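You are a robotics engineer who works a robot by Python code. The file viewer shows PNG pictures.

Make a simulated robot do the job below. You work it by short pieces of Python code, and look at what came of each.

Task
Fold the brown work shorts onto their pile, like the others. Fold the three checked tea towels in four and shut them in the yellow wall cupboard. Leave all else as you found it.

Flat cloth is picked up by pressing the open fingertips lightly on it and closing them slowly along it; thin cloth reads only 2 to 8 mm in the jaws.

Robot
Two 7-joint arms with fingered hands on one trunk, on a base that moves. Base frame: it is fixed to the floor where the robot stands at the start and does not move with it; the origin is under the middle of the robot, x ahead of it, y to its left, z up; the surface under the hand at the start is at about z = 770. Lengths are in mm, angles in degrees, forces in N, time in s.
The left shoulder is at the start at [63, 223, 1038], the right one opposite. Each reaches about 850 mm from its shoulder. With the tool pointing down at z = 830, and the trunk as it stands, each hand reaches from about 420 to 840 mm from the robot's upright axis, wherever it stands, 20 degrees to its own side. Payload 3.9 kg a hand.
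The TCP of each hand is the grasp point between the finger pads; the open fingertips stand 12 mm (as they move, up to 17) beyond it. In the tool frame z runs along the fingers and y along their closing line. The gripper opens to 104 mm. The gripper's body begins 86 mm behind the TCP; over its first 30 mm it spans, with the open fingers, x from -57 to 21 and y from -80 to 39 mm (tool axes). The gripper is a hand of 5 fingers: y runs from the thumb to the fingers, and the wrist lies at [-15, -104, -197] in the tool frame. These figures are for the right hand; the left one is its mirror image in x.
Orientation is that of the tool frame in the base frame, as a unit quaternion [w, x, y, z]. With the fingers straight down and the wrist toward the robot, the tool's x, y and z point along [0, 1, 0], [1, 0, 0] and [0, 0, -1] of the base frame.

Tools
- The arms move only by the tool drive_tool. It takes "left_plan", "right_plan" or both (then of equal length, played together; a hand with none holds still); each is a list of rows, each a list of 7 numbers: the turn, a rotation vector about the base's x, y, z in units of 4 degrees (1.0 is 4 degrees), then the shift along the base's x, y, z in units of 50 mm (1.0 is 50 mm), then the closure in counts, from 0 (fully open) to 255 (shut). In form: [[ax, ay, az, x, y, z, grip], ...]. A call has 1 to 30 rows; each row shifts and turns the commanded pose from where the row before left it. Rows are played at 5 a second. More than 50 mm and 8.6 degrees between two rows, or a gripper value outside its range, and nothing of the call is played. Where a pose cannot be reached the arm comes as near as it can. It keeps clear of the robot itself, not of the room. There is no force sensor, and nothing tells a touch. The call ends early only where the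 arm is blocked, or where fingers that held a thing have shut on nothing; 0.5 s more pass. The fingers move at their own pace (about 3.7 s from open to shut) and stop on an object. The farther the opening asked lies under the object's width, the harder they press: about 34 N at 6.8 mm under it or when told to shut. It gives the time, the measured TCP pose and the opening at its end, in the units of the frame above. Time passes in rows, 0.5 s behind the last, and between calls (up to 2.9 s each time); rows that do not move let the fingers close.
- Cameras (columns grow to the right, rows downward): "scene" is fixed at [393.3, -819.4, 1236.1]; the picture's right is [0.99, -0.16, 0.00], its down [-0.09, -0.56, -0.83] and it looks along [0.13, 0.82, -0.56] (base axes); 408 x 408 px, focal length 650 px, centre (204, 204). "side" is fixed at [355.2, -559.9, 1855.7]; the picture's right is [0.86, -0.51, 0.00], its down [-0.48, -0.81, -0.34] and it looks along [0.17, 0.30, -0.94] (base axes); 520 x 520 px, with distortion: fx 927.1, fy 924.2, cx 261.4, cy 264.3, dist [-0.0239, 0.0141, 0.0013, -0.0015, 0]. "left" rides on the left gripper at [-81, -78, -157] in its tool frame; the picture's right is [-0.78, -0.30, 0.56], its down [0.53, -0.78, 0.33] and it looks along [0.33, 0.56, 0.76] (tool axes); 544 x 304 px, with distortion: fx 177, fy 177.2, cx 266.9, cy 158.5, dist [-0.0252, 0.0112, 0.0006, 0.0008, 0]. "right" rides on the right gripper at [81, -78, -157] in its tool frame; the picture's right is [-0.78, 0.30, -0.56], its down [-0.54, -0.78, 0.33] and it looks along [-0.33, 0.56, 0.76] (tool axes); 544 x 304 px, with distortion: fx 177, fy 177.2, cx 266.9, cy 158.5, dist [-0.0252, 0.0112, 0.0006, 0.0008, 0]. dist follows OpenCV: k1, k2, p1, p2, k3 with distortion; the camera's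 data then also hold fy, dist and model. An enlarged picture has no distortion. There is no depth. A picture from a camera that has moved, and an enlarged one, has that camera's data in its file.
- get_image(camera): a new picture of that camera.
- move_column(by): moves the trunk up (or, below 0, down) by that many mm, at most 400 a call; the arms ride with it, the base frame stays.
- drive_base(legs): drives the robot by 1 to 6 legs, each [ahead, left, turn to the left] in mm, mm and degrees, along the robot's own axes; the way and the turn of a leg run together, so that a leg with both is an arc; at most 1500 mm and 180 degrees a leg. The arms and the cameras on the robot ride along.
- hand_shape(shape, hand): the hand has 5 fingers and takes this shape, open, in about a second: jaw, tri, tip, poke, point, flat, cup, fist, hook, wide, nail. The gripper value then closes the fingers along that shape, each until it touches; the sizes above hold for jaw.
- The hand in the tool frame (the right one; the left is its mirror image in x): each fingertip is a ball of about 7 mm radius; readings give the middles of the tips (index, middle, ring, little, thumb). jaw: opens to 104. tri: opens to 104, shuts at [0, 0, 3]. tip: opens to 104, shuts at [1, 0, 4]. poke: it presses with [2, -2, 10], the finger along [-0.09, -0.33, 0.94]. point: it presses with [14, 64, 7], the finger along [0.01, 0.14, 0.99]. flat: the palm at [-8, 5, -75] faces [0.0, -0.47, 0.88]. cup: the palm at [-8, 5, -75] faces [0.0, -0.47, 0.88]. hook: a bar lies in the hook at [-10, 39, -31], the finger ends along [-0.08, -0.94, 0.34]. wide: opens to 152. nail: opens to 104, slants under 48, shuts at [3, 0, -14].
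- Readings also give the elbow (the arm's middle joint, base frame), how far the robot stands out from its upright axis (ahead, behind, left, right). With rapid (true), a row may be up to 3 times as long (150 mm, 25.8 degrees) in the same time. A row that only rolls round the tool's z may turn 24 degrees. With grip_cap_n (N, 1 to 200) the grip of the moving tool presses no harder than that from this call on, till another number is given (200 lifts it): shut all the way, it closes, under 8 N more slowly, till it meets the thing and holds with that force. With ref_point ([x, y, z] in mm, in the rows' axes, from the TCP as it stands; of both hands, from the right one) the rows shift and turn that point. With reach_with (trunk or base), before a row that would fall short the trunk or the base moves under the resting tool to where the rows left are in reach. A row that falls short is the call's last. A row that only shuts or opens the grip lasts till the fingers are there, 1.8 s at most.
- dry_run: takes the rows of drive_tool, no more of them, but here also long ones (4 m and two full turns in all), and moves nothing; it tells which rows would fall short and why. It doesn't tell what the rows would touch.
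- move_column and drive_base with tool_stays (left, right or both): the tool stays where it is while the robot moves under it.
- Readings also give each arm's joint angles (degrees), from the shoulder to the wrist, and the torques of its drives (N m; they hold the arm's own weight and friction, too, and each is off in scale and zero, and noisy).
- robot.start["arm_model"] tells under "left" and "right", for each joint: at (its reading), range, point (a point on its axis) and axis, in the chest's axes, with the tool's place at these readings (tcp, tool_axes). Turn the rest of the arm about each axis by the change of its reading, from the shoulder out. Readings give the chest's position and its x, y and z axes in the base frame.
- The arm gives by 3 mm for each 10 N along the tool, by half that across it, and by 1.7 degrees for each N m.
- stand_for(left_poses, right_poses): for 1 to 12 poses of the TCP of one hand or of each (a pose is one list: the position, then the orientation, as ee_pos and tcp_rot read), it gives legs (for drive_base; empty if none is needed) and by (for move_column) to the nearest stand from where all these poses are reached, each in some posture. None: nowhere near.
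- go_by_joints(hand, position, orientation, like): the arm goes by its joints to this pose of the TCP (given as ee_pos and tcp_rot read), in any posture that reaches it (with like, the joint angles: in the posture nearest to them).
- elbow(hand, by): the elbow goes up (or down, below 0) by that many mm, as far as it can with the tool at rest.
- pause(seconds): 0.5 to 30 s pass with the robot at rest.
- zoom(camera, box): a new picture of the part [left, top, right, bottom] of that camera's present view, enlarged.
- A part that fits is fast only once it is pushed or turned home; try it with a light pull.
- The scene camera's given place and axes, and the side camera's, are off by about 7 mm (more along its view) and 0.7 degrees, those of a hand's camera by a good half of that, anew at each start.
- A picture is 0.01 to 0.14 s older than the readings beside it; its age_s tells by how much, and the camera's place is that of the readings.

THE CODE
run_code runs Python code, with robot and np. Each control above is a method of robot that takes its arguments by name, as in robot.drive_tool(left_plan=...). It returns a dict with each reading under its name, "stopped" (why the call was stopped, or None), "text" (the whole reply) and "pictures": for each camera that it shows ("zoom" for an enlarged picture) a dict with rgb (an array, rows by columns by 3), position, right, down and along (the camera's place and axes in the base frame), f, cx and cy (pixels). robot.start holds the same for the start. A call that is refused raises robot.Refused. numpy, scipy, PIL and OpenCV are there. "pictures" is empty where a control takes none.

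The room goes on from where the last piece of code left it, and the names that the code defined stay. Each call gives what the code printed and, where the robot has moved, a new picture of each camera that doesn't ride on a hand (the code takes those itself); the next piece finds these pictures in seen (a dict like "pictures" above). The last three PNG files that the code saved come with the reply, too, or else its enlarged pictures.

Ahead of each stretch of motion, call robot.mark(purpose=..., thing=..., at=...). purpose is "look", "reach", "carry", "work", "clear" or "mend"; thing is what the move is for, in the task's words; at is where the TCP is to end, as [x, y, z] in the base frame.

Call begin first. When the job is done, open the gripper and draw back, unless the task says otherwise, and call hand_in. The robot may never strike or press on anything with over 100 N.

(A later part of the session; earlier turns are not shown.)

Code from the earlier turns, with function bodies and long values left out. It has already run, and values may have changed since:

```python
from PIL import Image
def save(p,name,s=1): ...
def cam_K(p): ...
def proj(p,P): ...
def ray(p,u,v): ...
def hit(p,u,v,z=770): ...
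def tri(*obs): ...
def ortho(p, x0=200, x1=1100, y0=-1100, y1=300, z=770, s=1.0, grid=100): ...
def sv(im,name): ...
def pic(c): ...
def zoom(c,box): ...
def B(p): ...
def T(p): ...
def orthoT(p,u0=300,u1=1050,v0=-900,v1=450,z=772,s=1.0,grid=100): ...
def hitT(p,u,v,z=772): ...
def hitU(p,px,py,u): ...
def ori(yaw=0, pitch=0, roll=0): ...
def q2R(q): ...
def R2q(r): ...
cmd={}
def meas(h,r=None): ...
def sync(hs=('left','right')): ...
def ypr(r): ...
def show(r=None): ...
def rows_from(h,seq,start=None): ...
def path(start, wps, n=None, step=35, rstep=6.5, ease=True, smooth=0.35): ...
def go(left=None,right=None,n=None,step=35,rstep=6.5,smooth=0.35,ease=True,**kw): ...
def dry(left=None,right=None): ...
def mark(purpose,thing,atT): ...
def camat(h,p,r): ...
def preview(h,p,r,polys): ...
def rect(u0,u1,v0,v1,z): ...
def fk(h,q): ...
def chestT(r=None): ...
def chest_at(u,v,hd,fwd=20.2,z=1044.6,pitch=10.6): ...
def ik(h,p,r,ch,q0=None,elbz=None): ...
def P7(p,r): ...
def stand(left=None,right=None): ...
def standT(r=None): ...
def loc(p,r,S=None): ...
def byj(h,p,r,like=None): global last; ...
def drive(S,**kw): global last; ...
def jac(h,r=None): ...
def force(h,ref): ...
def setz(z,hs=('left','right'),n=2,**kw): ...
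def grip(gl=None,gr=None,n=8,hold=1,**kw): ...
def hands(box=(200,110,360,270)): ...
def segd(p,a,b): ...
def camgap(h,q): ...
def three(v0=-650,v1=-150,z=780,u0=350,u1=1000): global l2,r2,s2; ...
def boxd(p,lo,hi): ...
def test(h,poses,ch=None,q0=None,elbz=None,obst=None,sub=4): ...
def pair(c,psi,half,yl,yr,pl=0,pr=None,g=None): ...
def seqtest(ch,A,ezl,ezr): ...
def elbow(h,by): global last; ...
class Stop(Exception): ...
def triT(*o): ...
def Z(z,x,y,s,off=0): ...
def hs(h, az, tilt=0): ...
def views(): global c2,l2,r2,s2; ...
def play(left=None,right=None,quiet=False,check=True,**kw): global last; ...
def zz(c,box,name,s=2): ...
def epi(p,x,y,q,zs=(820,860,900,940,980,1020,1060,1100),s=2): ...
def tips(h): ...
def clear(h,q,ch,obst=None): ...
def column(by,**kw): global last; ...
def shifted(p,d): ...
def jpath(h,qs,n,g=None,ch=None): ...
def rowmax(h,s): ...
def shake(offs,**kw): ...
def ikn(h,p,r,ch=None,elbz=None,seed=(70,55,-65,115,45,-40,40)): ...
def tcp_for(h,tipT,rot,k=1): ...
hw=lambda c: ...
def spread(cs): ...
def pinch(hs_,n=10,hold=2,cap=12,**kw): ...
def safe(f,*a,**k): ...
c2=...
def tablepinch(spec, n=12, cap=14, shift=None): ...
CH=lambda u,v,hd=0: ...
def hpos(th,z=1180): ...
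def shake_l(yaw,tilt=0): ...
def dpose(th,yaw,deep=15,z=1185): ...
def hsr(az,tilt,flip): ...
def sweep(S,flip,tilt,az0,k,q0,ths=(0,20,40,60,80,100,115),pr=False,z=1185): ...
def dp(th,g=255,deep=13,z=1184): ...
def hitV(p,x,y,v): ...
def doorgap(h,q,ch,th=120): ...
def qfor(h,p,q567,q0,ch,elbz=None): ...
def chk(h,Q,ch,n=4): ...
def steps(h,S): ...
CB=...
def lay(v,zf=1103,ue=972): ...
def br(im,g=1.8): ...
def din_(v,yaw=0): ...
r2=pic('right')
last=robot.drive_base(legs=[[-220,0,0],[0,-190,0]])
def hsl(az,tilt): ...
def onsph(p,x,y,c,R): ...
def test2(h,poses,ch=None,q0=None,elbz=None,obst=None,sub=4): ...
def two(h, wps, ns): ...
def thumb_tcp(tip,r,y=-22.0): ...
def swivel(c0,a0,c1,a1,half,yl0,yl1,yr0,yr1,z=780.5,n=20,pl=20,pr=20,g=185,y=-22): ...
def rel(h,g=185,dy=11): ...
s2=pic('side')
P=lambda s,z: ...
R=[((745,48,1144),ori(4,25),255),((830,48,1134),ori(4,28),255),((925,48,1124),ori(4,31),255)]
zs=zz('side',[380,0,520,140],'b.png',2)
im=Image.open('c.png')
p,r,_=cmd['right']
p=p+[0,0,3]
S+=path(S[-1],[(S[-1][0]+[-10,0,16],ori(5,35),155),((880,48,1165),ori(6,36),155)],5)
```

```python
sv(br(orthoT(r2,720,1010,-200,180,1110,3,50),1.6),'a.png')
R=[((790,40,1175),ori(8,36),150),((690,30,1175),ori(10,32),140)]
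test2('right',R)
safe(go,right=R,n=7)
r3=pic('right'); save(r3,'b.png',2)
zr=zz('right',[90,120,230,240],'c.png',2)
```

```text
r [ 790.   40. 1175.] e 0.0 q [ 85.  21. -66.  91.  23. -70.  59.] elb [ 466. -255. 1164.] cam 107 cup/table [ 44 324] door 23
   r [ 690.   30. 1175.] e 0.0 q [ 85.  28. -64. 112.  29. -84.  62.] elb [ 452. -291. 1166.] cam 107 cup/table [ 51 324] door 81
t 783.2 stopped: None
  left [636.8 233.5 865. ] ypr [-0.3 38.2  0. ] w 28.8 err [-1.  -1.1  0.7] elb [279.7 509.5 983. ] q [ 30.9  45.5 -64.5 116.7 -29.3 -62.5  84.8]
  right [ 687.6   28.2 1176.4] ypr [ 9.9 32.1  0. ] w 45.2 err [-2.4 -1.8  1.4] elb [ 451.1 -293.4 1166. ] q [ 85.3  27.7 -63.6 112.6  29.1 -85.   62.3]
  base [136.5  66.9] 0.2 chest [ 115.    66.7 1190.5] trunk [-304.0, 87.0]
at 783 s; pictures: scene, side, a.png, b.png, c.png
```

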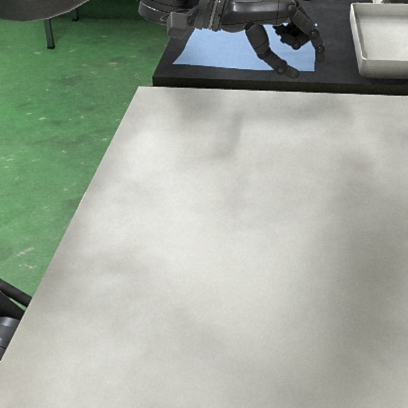

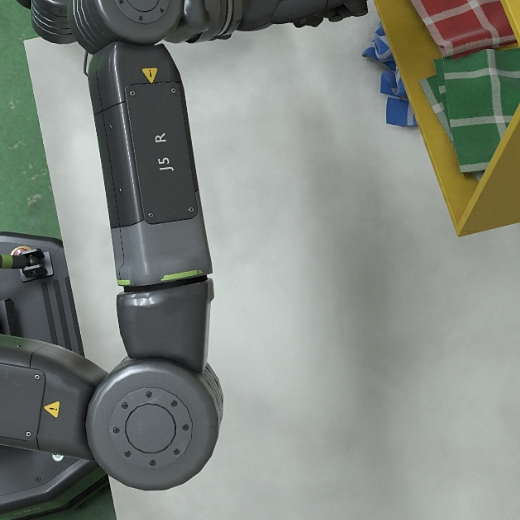

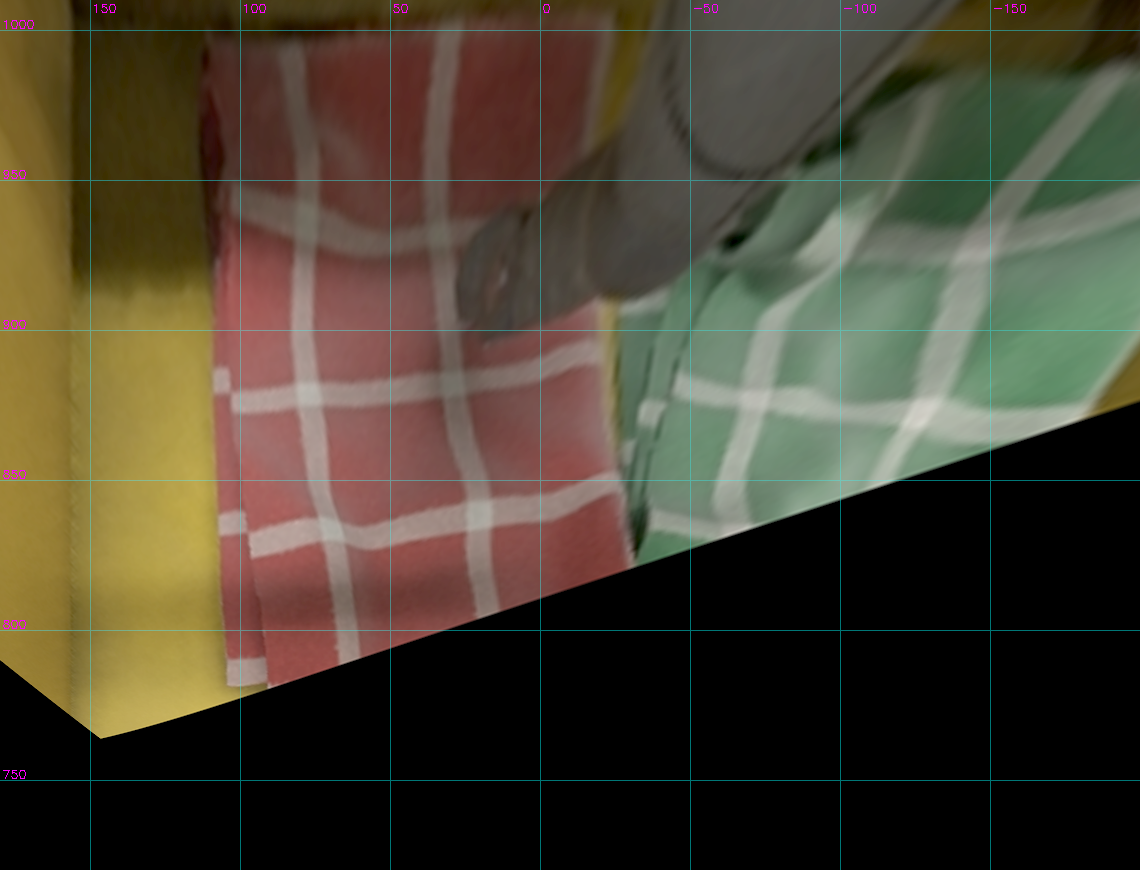

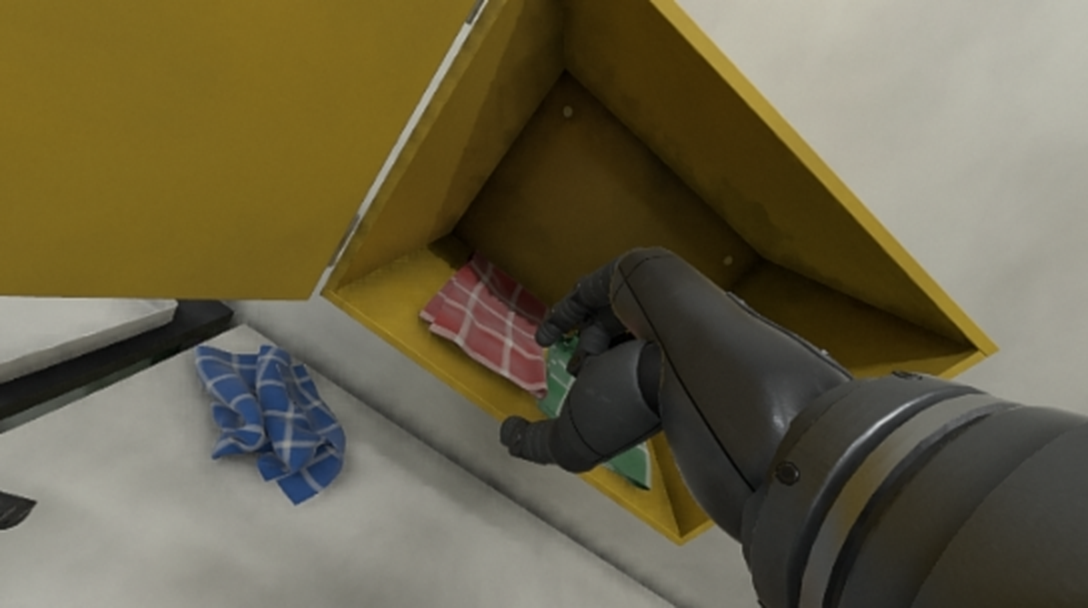

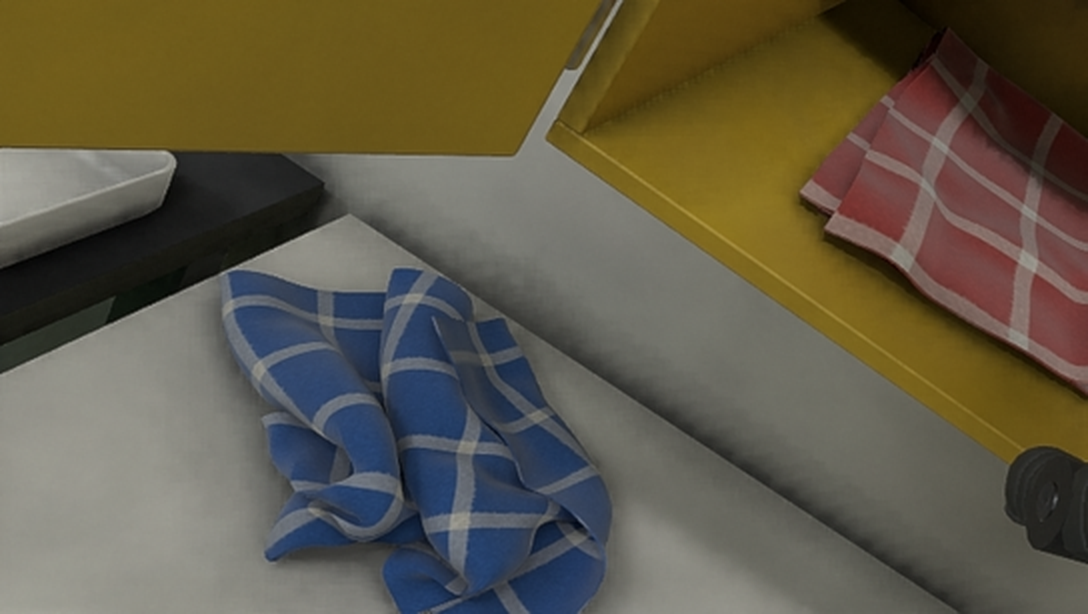

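```python
zr=zz('right',[70,165,200,260],'a.png',2); sv(br(np.array(Image.open('a.png')),1.3),'a.png')
zl=zz('left',[265,105,385,180],'b.png',2); sv(br(np.array(Image.open('b.png')),1.3),'b.png')
sv(br(orthoT(zr,720,1020,40,380,785,3,50),1.3),'c.png')
```

```text
at 783 s; pictures: a.png, b.png, c.png
```

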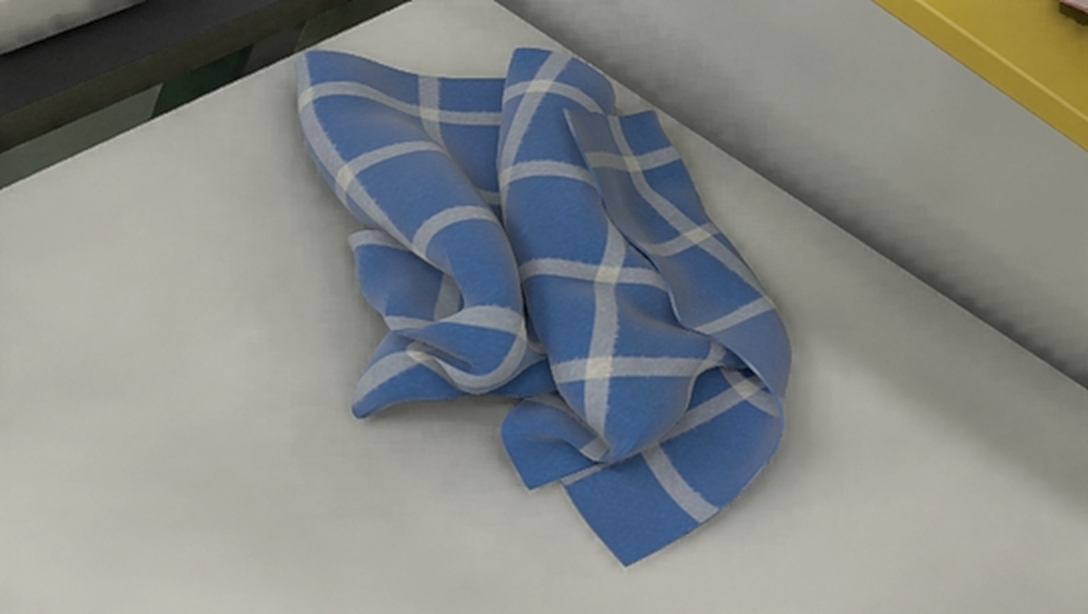

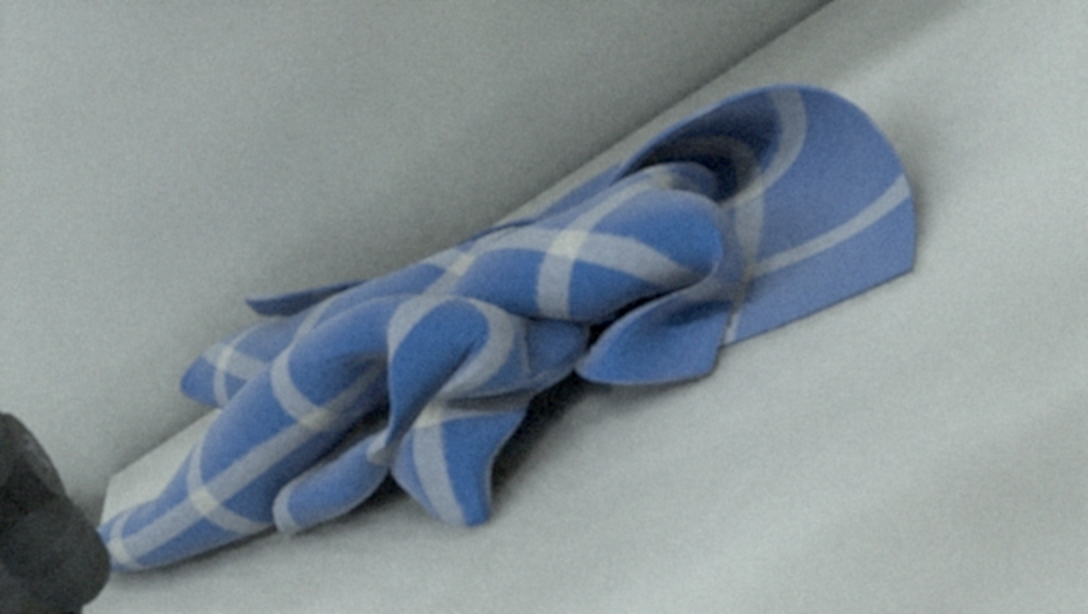

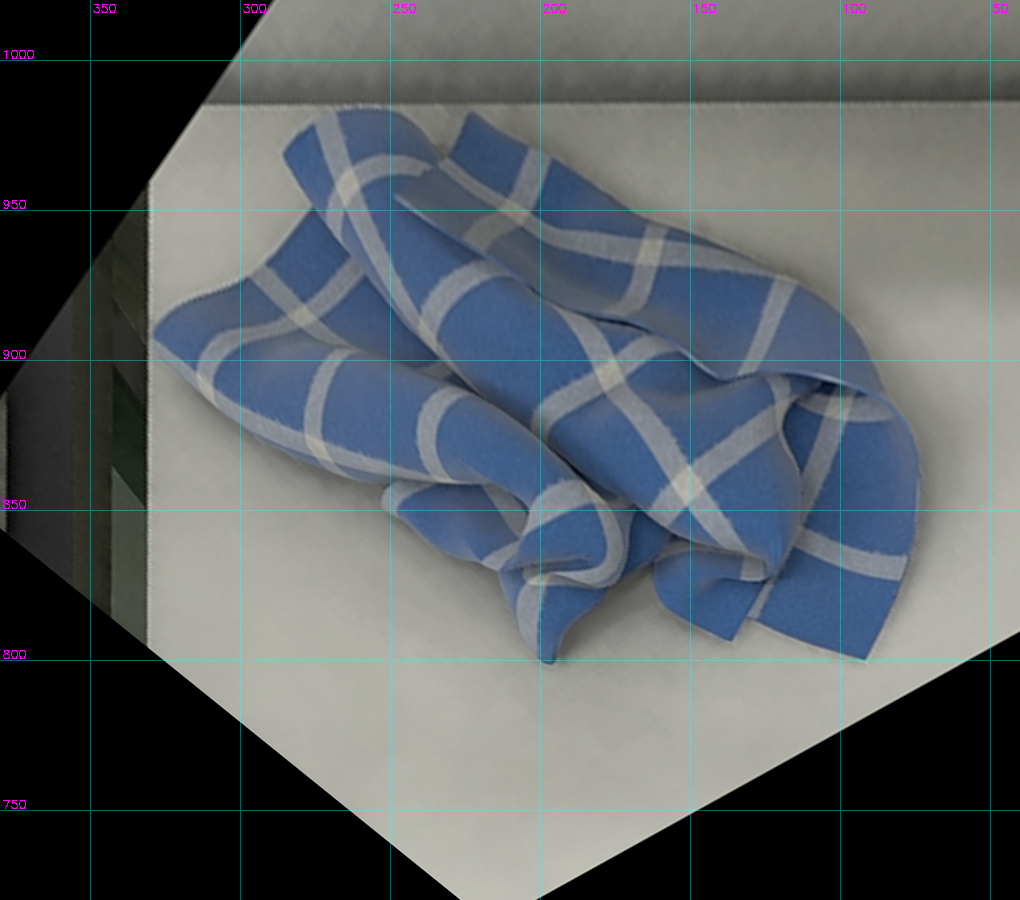

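```python
zs=zz('side',[350,10,480,140],'a.png',2)
for a_,b_ in [((626,567),(913,271)),((712,517),(903,185)),((567,484),(730,343)),((531,489),(713,373))]:
    print(triT((zr,a_[0]/2,a_[1]/2),(zl,b_[0]/2,b_[1]/2)),hitT(zr,a_[0]/2,a_[1]/2,773))
```

```text
(array([810.3,  91.4, 766.8]), [0.1, 0.1]) [806.9  91.4 773. ]
(array([838.5,  77.9, 772.9]), [0.5, 0.5]) [838.3  77.4 773. ]
(array([825.1, 130. , 767.3]), [0.7, 0.7]) [821.5 128.7 773. ]
(array([817.3, 137.9, 766.9]), [0.1, 0.1]) [813.7 137.2 773. ]
at 783 s; pictures: a.png
```

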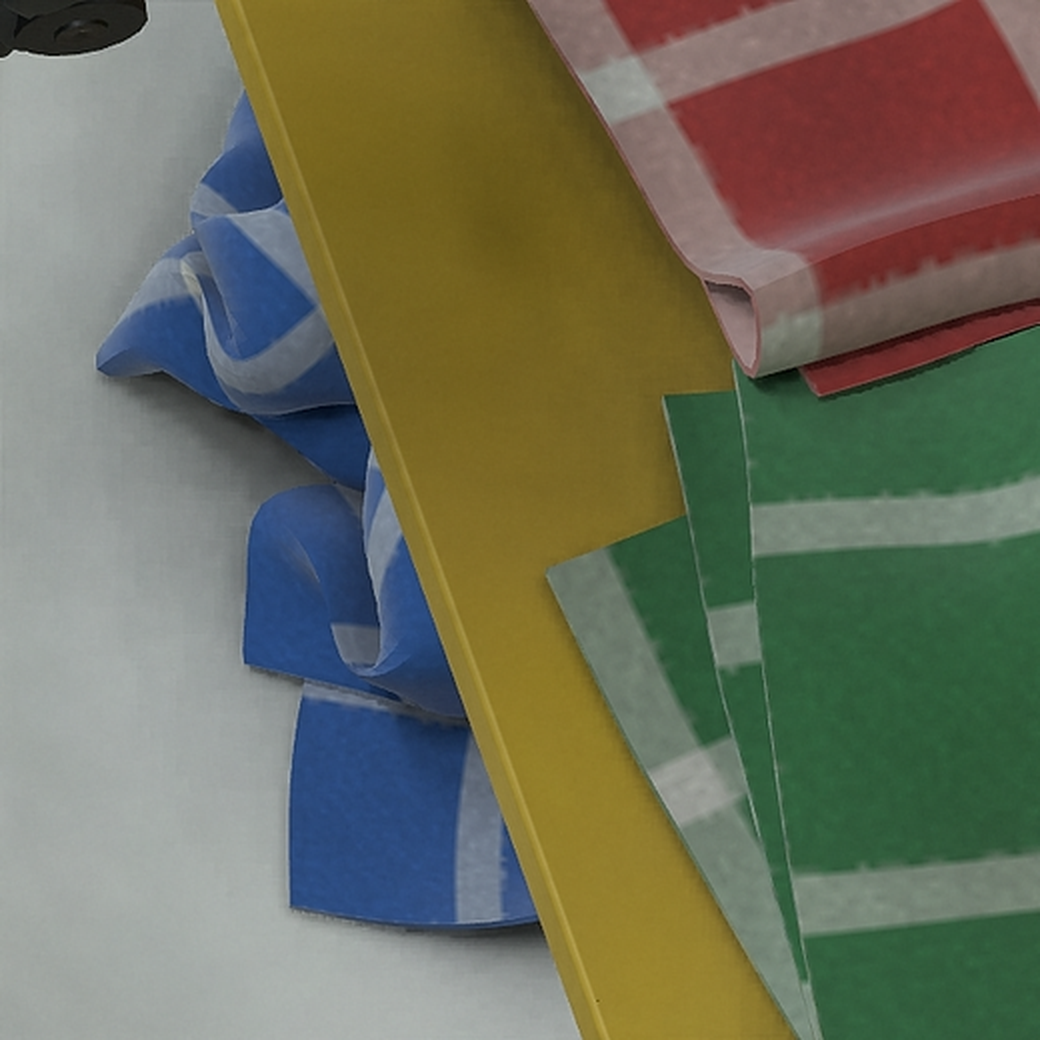

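```python
rb=ori(18,35); t0=np.array([839,104,776.5])
tt=lambda t,r=rb: thumb_tcp(t,r,-11)
R=[((655,25,1080),ori(14,35),200),((690,50,900),ori(18,38),235),(tt(t0+[-25,-8,45]),rb,235),(tt(t0+[0,0,12]),rb,235)]
q=test2('right',R)
L=[((590,270,880),ori(0,38),150)]
test2('left',L)
print(CB)
ch=CH(-60,-60)
test2('right',[(tt([643,-23,776.5]),rb,235),(tt([368,-235,776.5],ori(22,30)),ori(22,30),235),((315,-245,815),ori(8,48),150),((349,-245,772),ori(8,58),150)],ch=ch,q0=q)
```

```text
r [ 655.   25. 1080.] e 0.0 q [ 72.  35. -70. 124.  14. -77.  69.] elb [ 419. -327. 1103.] cam 107 cup/table [102 258] door 107
   r [690.  50. 900.] e 0.0 q [ 53.  31. -79. 104. -17. -53.  81.] elb [ 384. -306. 1012.] cam 107 cup/table [ 81 143] door 118
   r [821.  98. 830.] e 0.0 q [ 58.   8. -78.  56. -18. -29.  86.] elb [ 428. -182. 1013.] cam 107 cup/table [108  77] door 144
   r [846. 106. 797.] e 0.0 q [ 57.  -2. -73.  34. -35. -18.  97.] elb [ 426. -125. 1009.] cam 107 cup/table [141  44] door 169
   l [590. 270. 880.] e 0.0 q [ 26.  55. -64. 127. -31. -64.  88.] elb [ 245.  551. 1009.] cam 107 cup/table [205  95] door 79
[([740, -190, 1094], [1010, 171, 1103]), ([740, -190, 1346], [1010, 171, 1354]), ([740, -190, 1094], [1010, -181, 1354]), ([740, 162, 1094], [1010, 171, 1354]), ([996, -190, 1094], [1010, 171, 1354])]
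   r [650. -21. 785.] e 0.0 q [ 56.  -4. -71.  30. -44. -16. 103.] elb [ 226. -239. 1006.] cam 107 cup/table [218  32] door 282
   r [ 375. -232.  785.] e 0.0 q [ 36.  59. -82. 113. -37. -37.  99.] elb [  66. -550. 1036.] cam 107 cup/table [265  33] door 347
   r [ 315. -245.  815.] e 0.0 q [ 18.  57. -81. 120. -69. -65. 113.] elb [  16. -546. 1006.] cam 107 cup/table [447  58] door 565
   r [ 349. -245.  772.] e 0.0 q [ 19.  48. -82. 100. -84. -68. 129.] elb [  30. -513.  968.] cam 107 cup/table [505  35] door 587
at 783 s; pictures: none, as the robot has not moved
```

```python
mark('reach','blue tea towel, corner',tt(t0))
safe(go,right=R,left=L,n=17)
views(); zr=zz('right',[190,130,330,240],'c.png',2); sv(br(np.array(Image.open('c.png')),1.3),'c.png')
print(tips('right')[[0,4]])
```

```text
t 787.1 stopped: None
  left [589.4 269.4 880.8] ypr [ 0.2 38.1 -0.1] w 43.5 err [-0.6 -0.6  0.8] elb [ 243.6  548.  1009. ] q [ 25.3  55.3 -63.  127.2 -31.  -64.7  87.6]
  right [843.  105.2 798.7] ypr [18.2 35.4  0.4] w 7.5 err [-2.9 -1.1  1.4] elb [ 423.3 -135.9 1004. ] q [ 56.   -0.4 -72.2  37.6 -33.9 -18.8  94.6]
  base [136.5  66.9] 0.2 chest [ 115.2   67.9 1190.3] trunk [-304.0, 87.0]
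[[852.8 109.6 801.9]
 [835.3 102.8 789.4]]
at 787 s; pictures: scene, side, a.png, b.png, c.png
```

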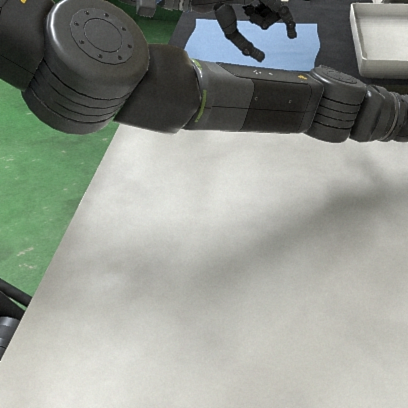

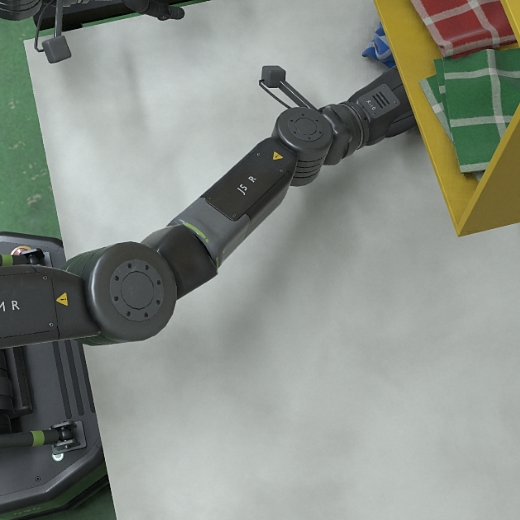

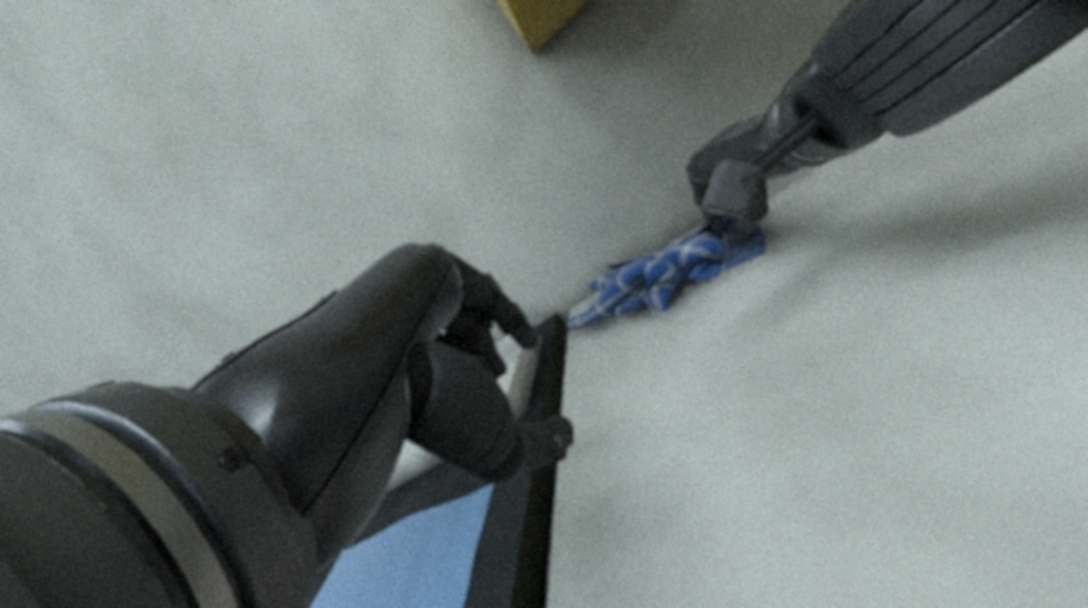

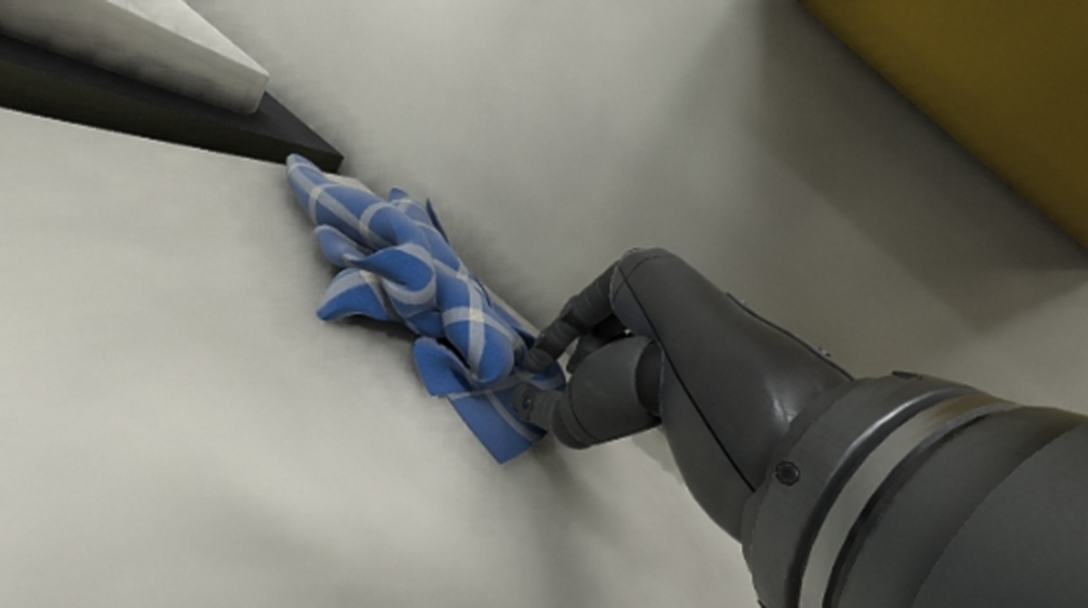

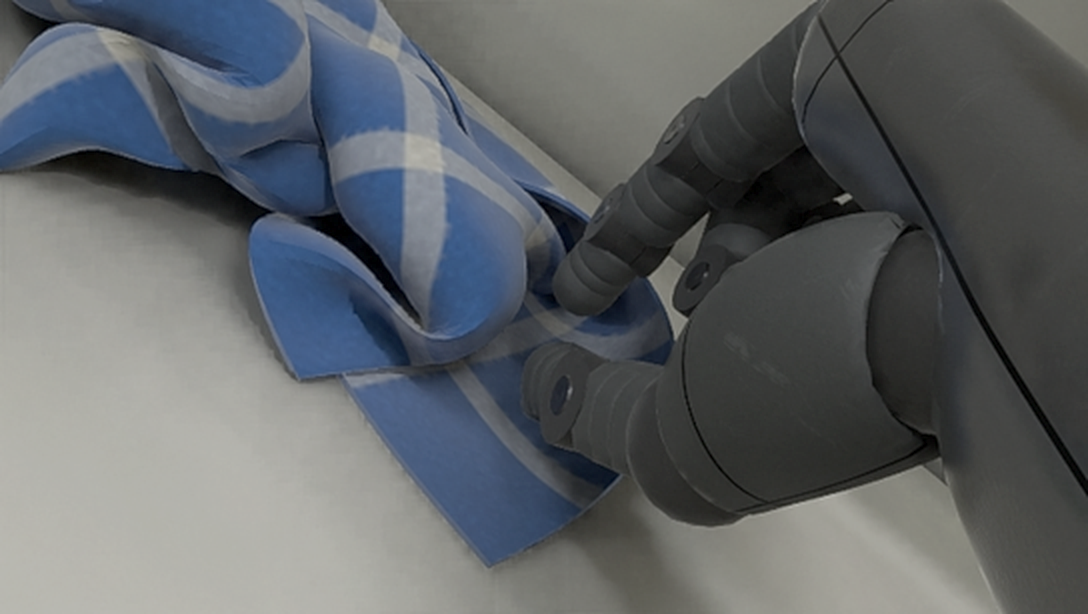

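```python
print(hitT(zr,490/2,568/2,773),hitT(zr,583/2,502/2,774),hitT(zr,350/2,382/2,773))
ref=last
t0=np.array([840,103,776.0])
play(right=[(tt(t0+[0,0,5]),rb,235),(tt(t0),rb,235)],quiet=True)
print(force('right',ref),tips('right')[4])
```

```text
[808.5  95.5 773. ] [840.   82.8 774. ] [823.6 133.6 773. ]
[-12.8  -5.5   8.6] [836.6 101.8 780.2]
at 788 s; pictures: scene, side
```

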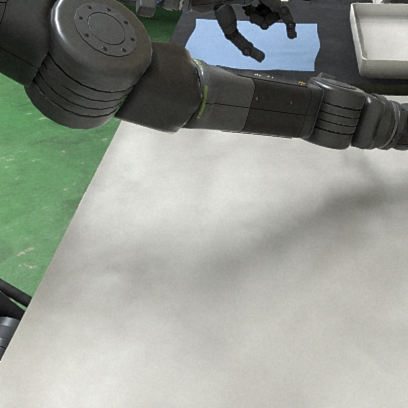

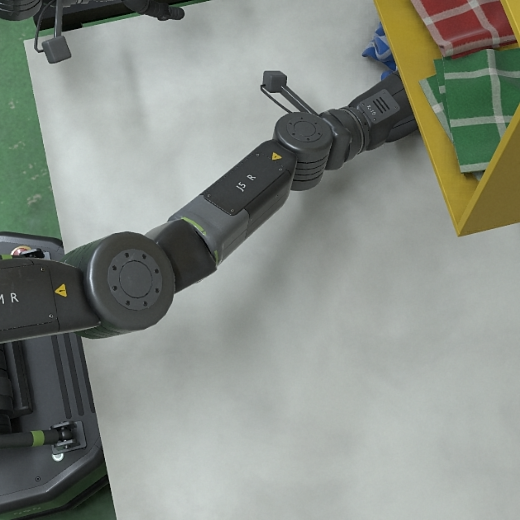

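```python
mark('carry','blue tea towel: slide out to the table edge',(372,-230,787))
play(right=[(tt(t0+[-12,-7,1]),rb,235),(tt(t0+[-30,-18,1]),rb,235)],quiet=True)
zc=cmd['right'][0][2]
drive((-60,-70,0))
views(); print(tips('right')[4],zc)
```

```text
t 791.1 stopped: None
  left [393.3 130.4 880.9] ypr [-0.1 38.1 -0.2] w 43.5 err [0. 0. 0.] elb [  49.   410.7 1009. ] q [ 25.4  55.4 -63.  127.3 -30.9 -64.6  87.7]
  right [617.8 -54.  789. ] ypr [17.9 35.1 -0.1] w 5.8 err [0. 0. 0.] elb [ 219.2 -319.6  993. ] q [ 54.    7.6 -77.2  51.5 -29.2 -25.6  93.5]
  base [-61.  -71.3] -0.1 chest [ -81.7  -69.9 1189.5] trunk [-304.0, 87.0]
[610.9 -57.  779.3] 785.7667969327285
at 791 s; pictures: scene, side, a.png, b.png
```

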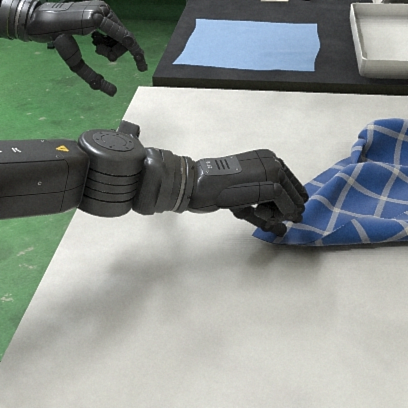

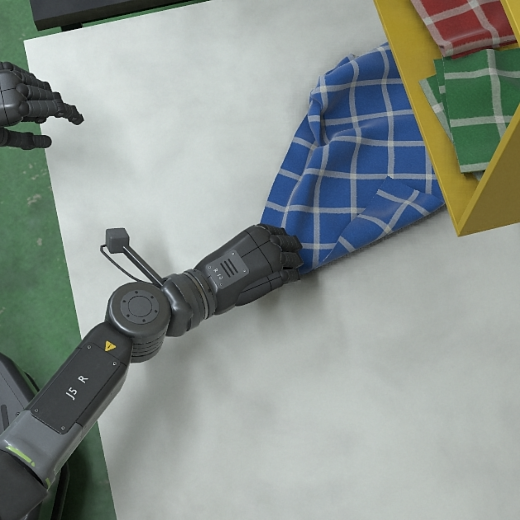

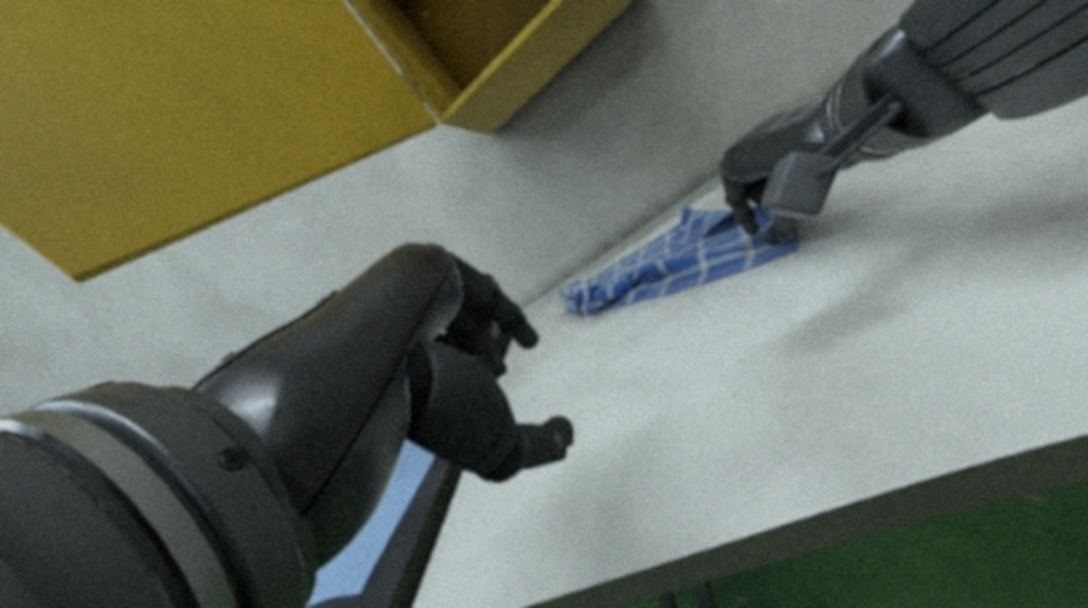

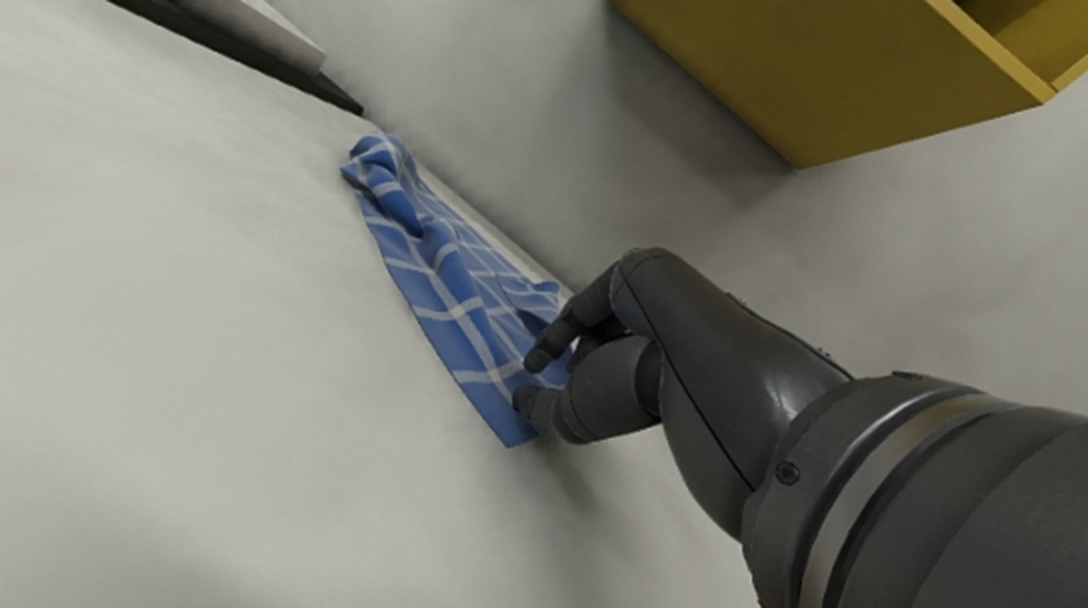

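```python
p,r,_=cmd['right']; cmd['right']=(np.array([p[0],p[1],785.8]),r,235)
rb2=ori(20,32)
R=[(tt([430,-195,777.],rb2),rb2,235)]
test2('right',R)
safe(go,right=R,n=10)
views(); sv(orthoT(s2,330,930,-350,250,780,1.7,50),'c.png'); sv(orthoT(c2,330,930,-350,250,780,1.7,50),'a.png')
```

```text
r [ 437. -192.  785.] e 0.0 q [ 40.  46. -80. 103. -30. -39.  93.] elb [ 110. -513. 1003.] cam 107 cup/table [270  35] door 360
t 793.7 stopped: None
  left [392.9 129.8 881.1] ypr [-0.  38.2 -0.1] w 43.5 err [-0.3 -0.6  0.2] elb [  48.1  410.4 1009. ] q [ 25.4  55.4 -63.  127.3 -31.  -64.6  87.7]
  right [ 437.  -193.5  789.1] ypr [19.9 32.  -0.1] w 7.5 err [-0.3 -1.1  3.7] elb [ 110.6 -516.6 1002. ] q [ 40.4  45.9 -79.7 104.3 -29.  -39.4  91.4]
  base [-61.1 -71.3] -0.1 chest [ -82.2  -71.  1189.7] trunk [-304.0, 87.0]
at 794 s; pictures: scene, side, b.png, c.png, a.png
```

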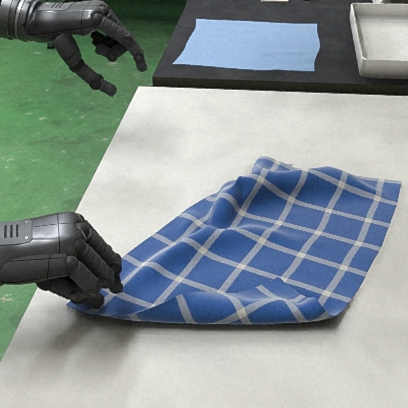

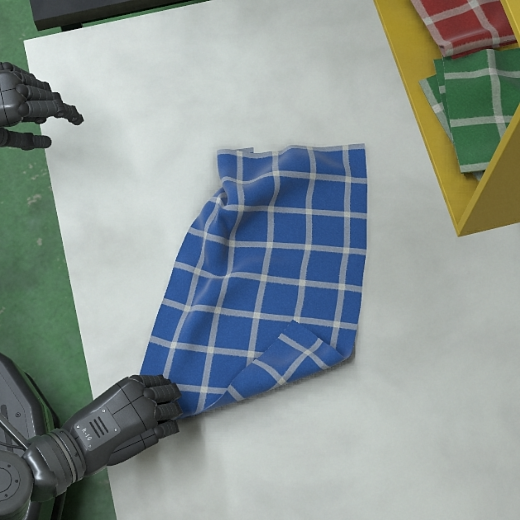

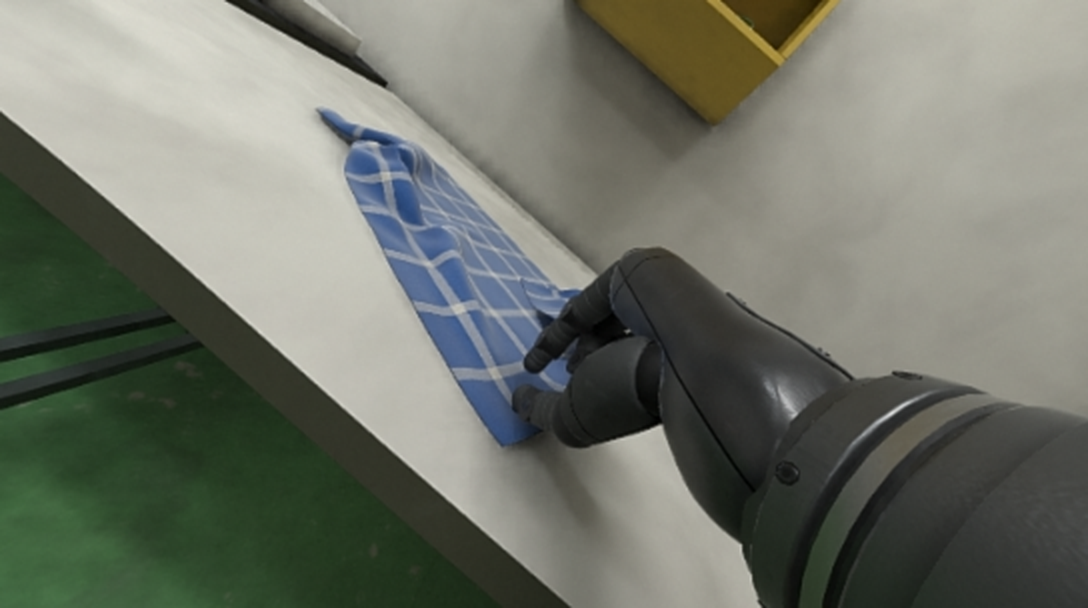

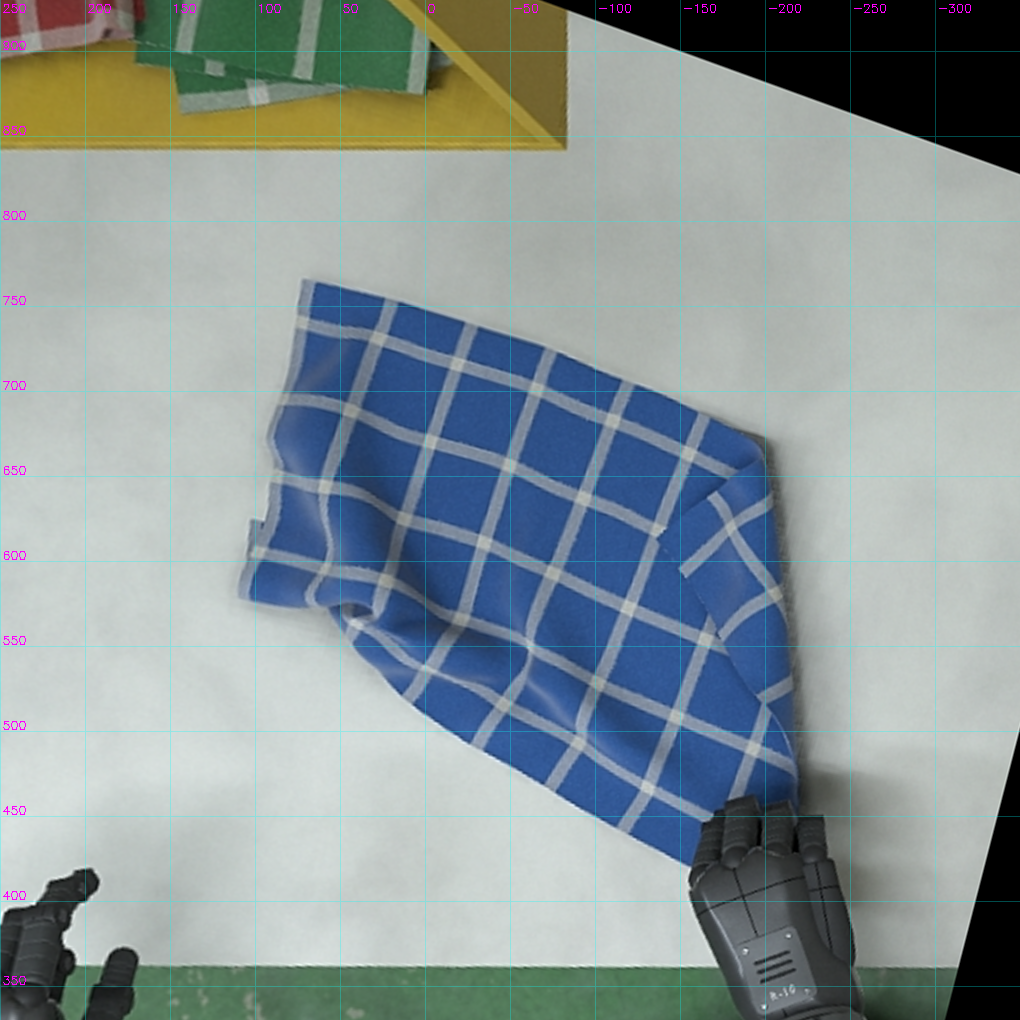

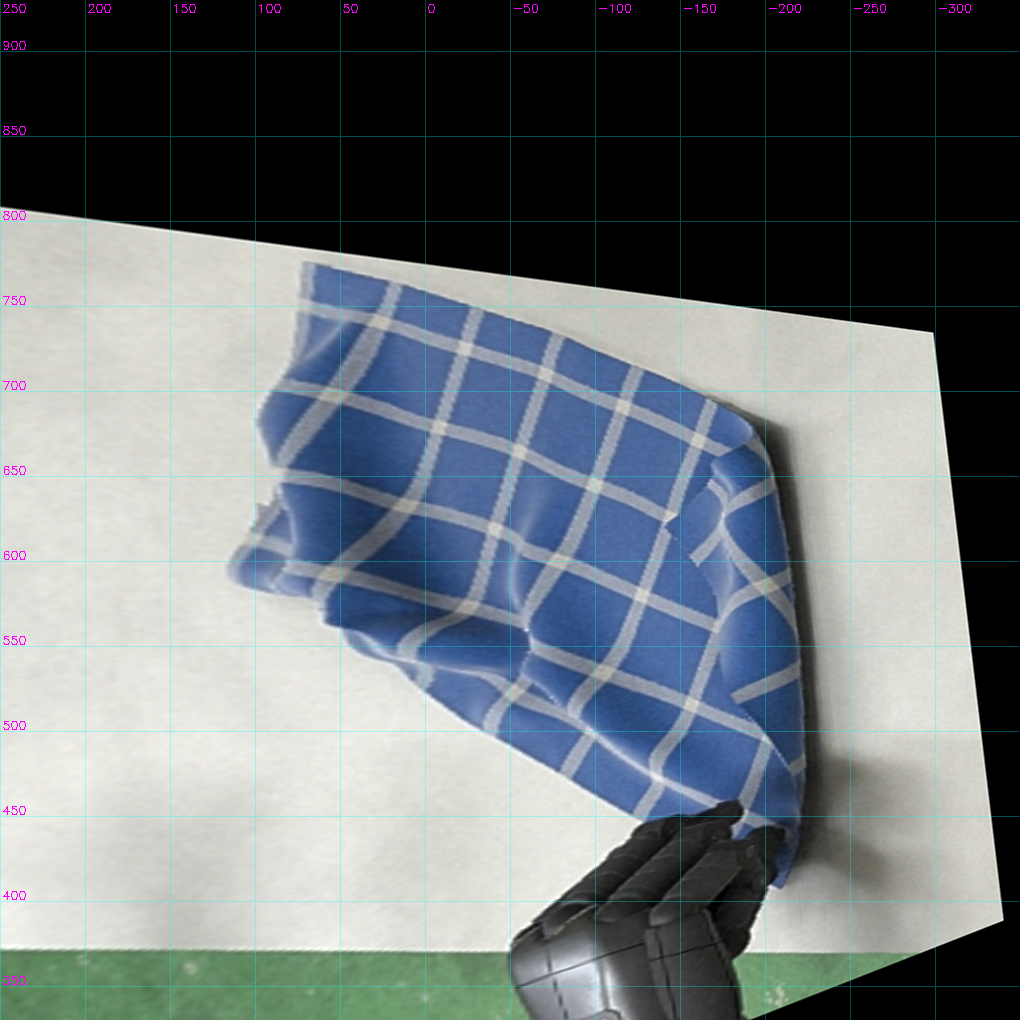

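```python
tl0=np.array([646,52,776.5]); rl0=ori(-14,28); tl=lambda t,r: thumb_tcp(t,r,-22)
mark('reach','blue tea towel, left end',tl(tl0,rl0))
L=[(tl(tl0+[-40,10,70],rl0),rl0,185),(tl(tl0+[0,0,25],rl0),rl0,185),(tl(tl0+[0,0,8],rl0),rl0,185)]
rl1=ori(4,28)
test2('left',L+[(tl([378,75,776.5],rl1),rl1,185)])
safe(go,left=L,n=11,quiet=True); ref=last
play(left=[(tl(tl0+[0,0,4],rl0),rl0,185),(tl(tl0,rl0),rl0,185)])
print(force('left',ref),tips('left')[4])
```

```text
l [623.  58. 859.] e 0.0 q [ 60.  30. -74.  72.  10. -30.  62.] elb [ 211.  299. 1039.] cam 107 cup/table [175 114] door 121
   l [663.  48. 814.] e 0.0 q [ 60.  19. -74.  50.   8. -19.  62.] elb [ 231.  240. 1028.] cam 107 cup/table [175  69] door 126
   l [663.  48. 797.] e 0.0 q [ 59.  17. -73.  46.   5. -16.  63.] elb [ 228.  230. 1019.] cam 107 cup/table [186  52] door 142
   l [396.  76. 789.] e 0.0 q [ 24.  39. -64. 113. -28. -69.  82.] elb [ 66. 343. 943.] cam 107 cup/table [241  46] door 179
t 797.9 stopped: None
  left [663.   46.9 791.8] ypr [-14.   28.    0.2] w 28.2 err [-0.5 -0.7  2.3] elb [ 225.8  227.5 1014. ] q [ 57.4  16.8 -70.7  46.2   4.6 -15.7  60.9]
  right [ 437.4 -194.   788.8] ypr [19.8 32.   0. ] w 7.8 err [ 0.1 -1.7  3.4] elb [ 110.6 -516.6 1002. ] q [ 40.5  45.9 -79.8 104.4 -28.8 -39.5  91.3]
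  base [-61.1 -71.3] -0.1 chest [ -81.5  -71.9 1189.3] trunk [-304.0, 87.0]
[-8.2  2.5  7.7] [647.4  50.4 779.9]
at 798 s; pictures: scene, side
```

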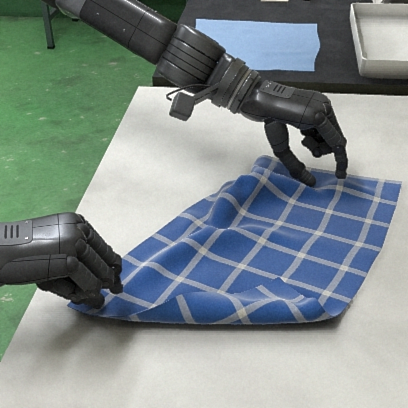

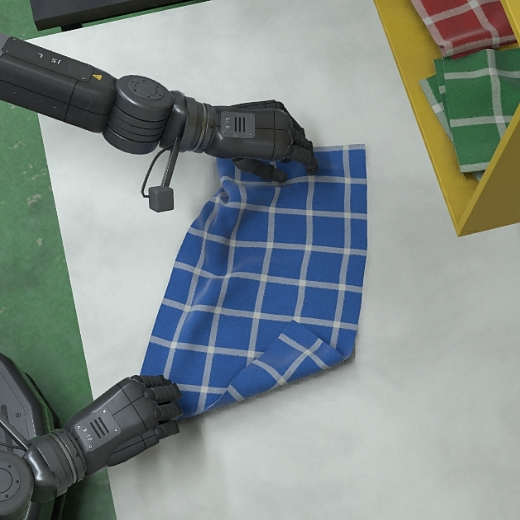

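```python
mark('work','blue tea towel: slide its long edge over the table edge',(396,76,789))
rb3=ori(30,32)
SL=two('left',[(tl([500,78,777.],ori(-4,28)),ori(-4,28),185),(tl([376,72,777.],rl1),rl1,185)],[7,7])
SR=two('right',[(tt([395,-228,777.],ori(25,32)),ori(25,32),235),(tt([361,-254,777.],rb3),rb3,235)],[7,7])
test2('right',[SR[6],SR[-1]])
print([round(np.linalg.norm((a[0]+a[1].apply([0,-22,3]))-(b[0]+b[1].apply([0,-11,3])))) for a,b in zip(SL,SR)])
```

```text
r [ 402. -224.  785.] e 0.0 q [ 36.  54. -78. 108. -37. -31.  97.] elb [  76. -548. 1020.] cam 107 cup/table [381  36] door 507
   r [ 368. -250.  785.] e 0.0 q [ 30.  61. -74. 111. -48. -24. 105.] elb [  43. -571. 1038.] cam 107 cup/table [414  37] door 550
[326, 323, 321, 320, 319, 321, 322, 322, 321, 322, 323, 324, 325, 326]
at 798 s; pictures: none, as the robot has not moved
```

```python
safe(play,left=SL,right=SR)
views(); sv(orthoT(s2,230,730,-380,220,776,1.7,50),'c.png')
```

```text
t 802.0 stopped: None
  left [393.5  72.9 793.1] ypr [ 3.8 28.   0.2] w 29.0 err [-0.5 -0.4  3.1] elb [ 56.5 337.9 937. ] q [ 20.6  37.7 -60.7 114.3 -28.6 -68.   79.4]
  right [ 367.9 -250.6  788.6] ypr [30.1 32.2  0.1] w 8.0 err [ 0.2 -0.5  3.2] elb [  41.5 -573.  1038. ] q [ 29.4  61.3 -73.3 111.4 -46.5 -23.3 103.5]
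  base [-61.1 -71.3] -0.1 chest [ -83.   -72.1 1189.5] trunk [-304.0, 87.0]
at 802 s; pictures: scene, side, a.png, b.png, c.png
```

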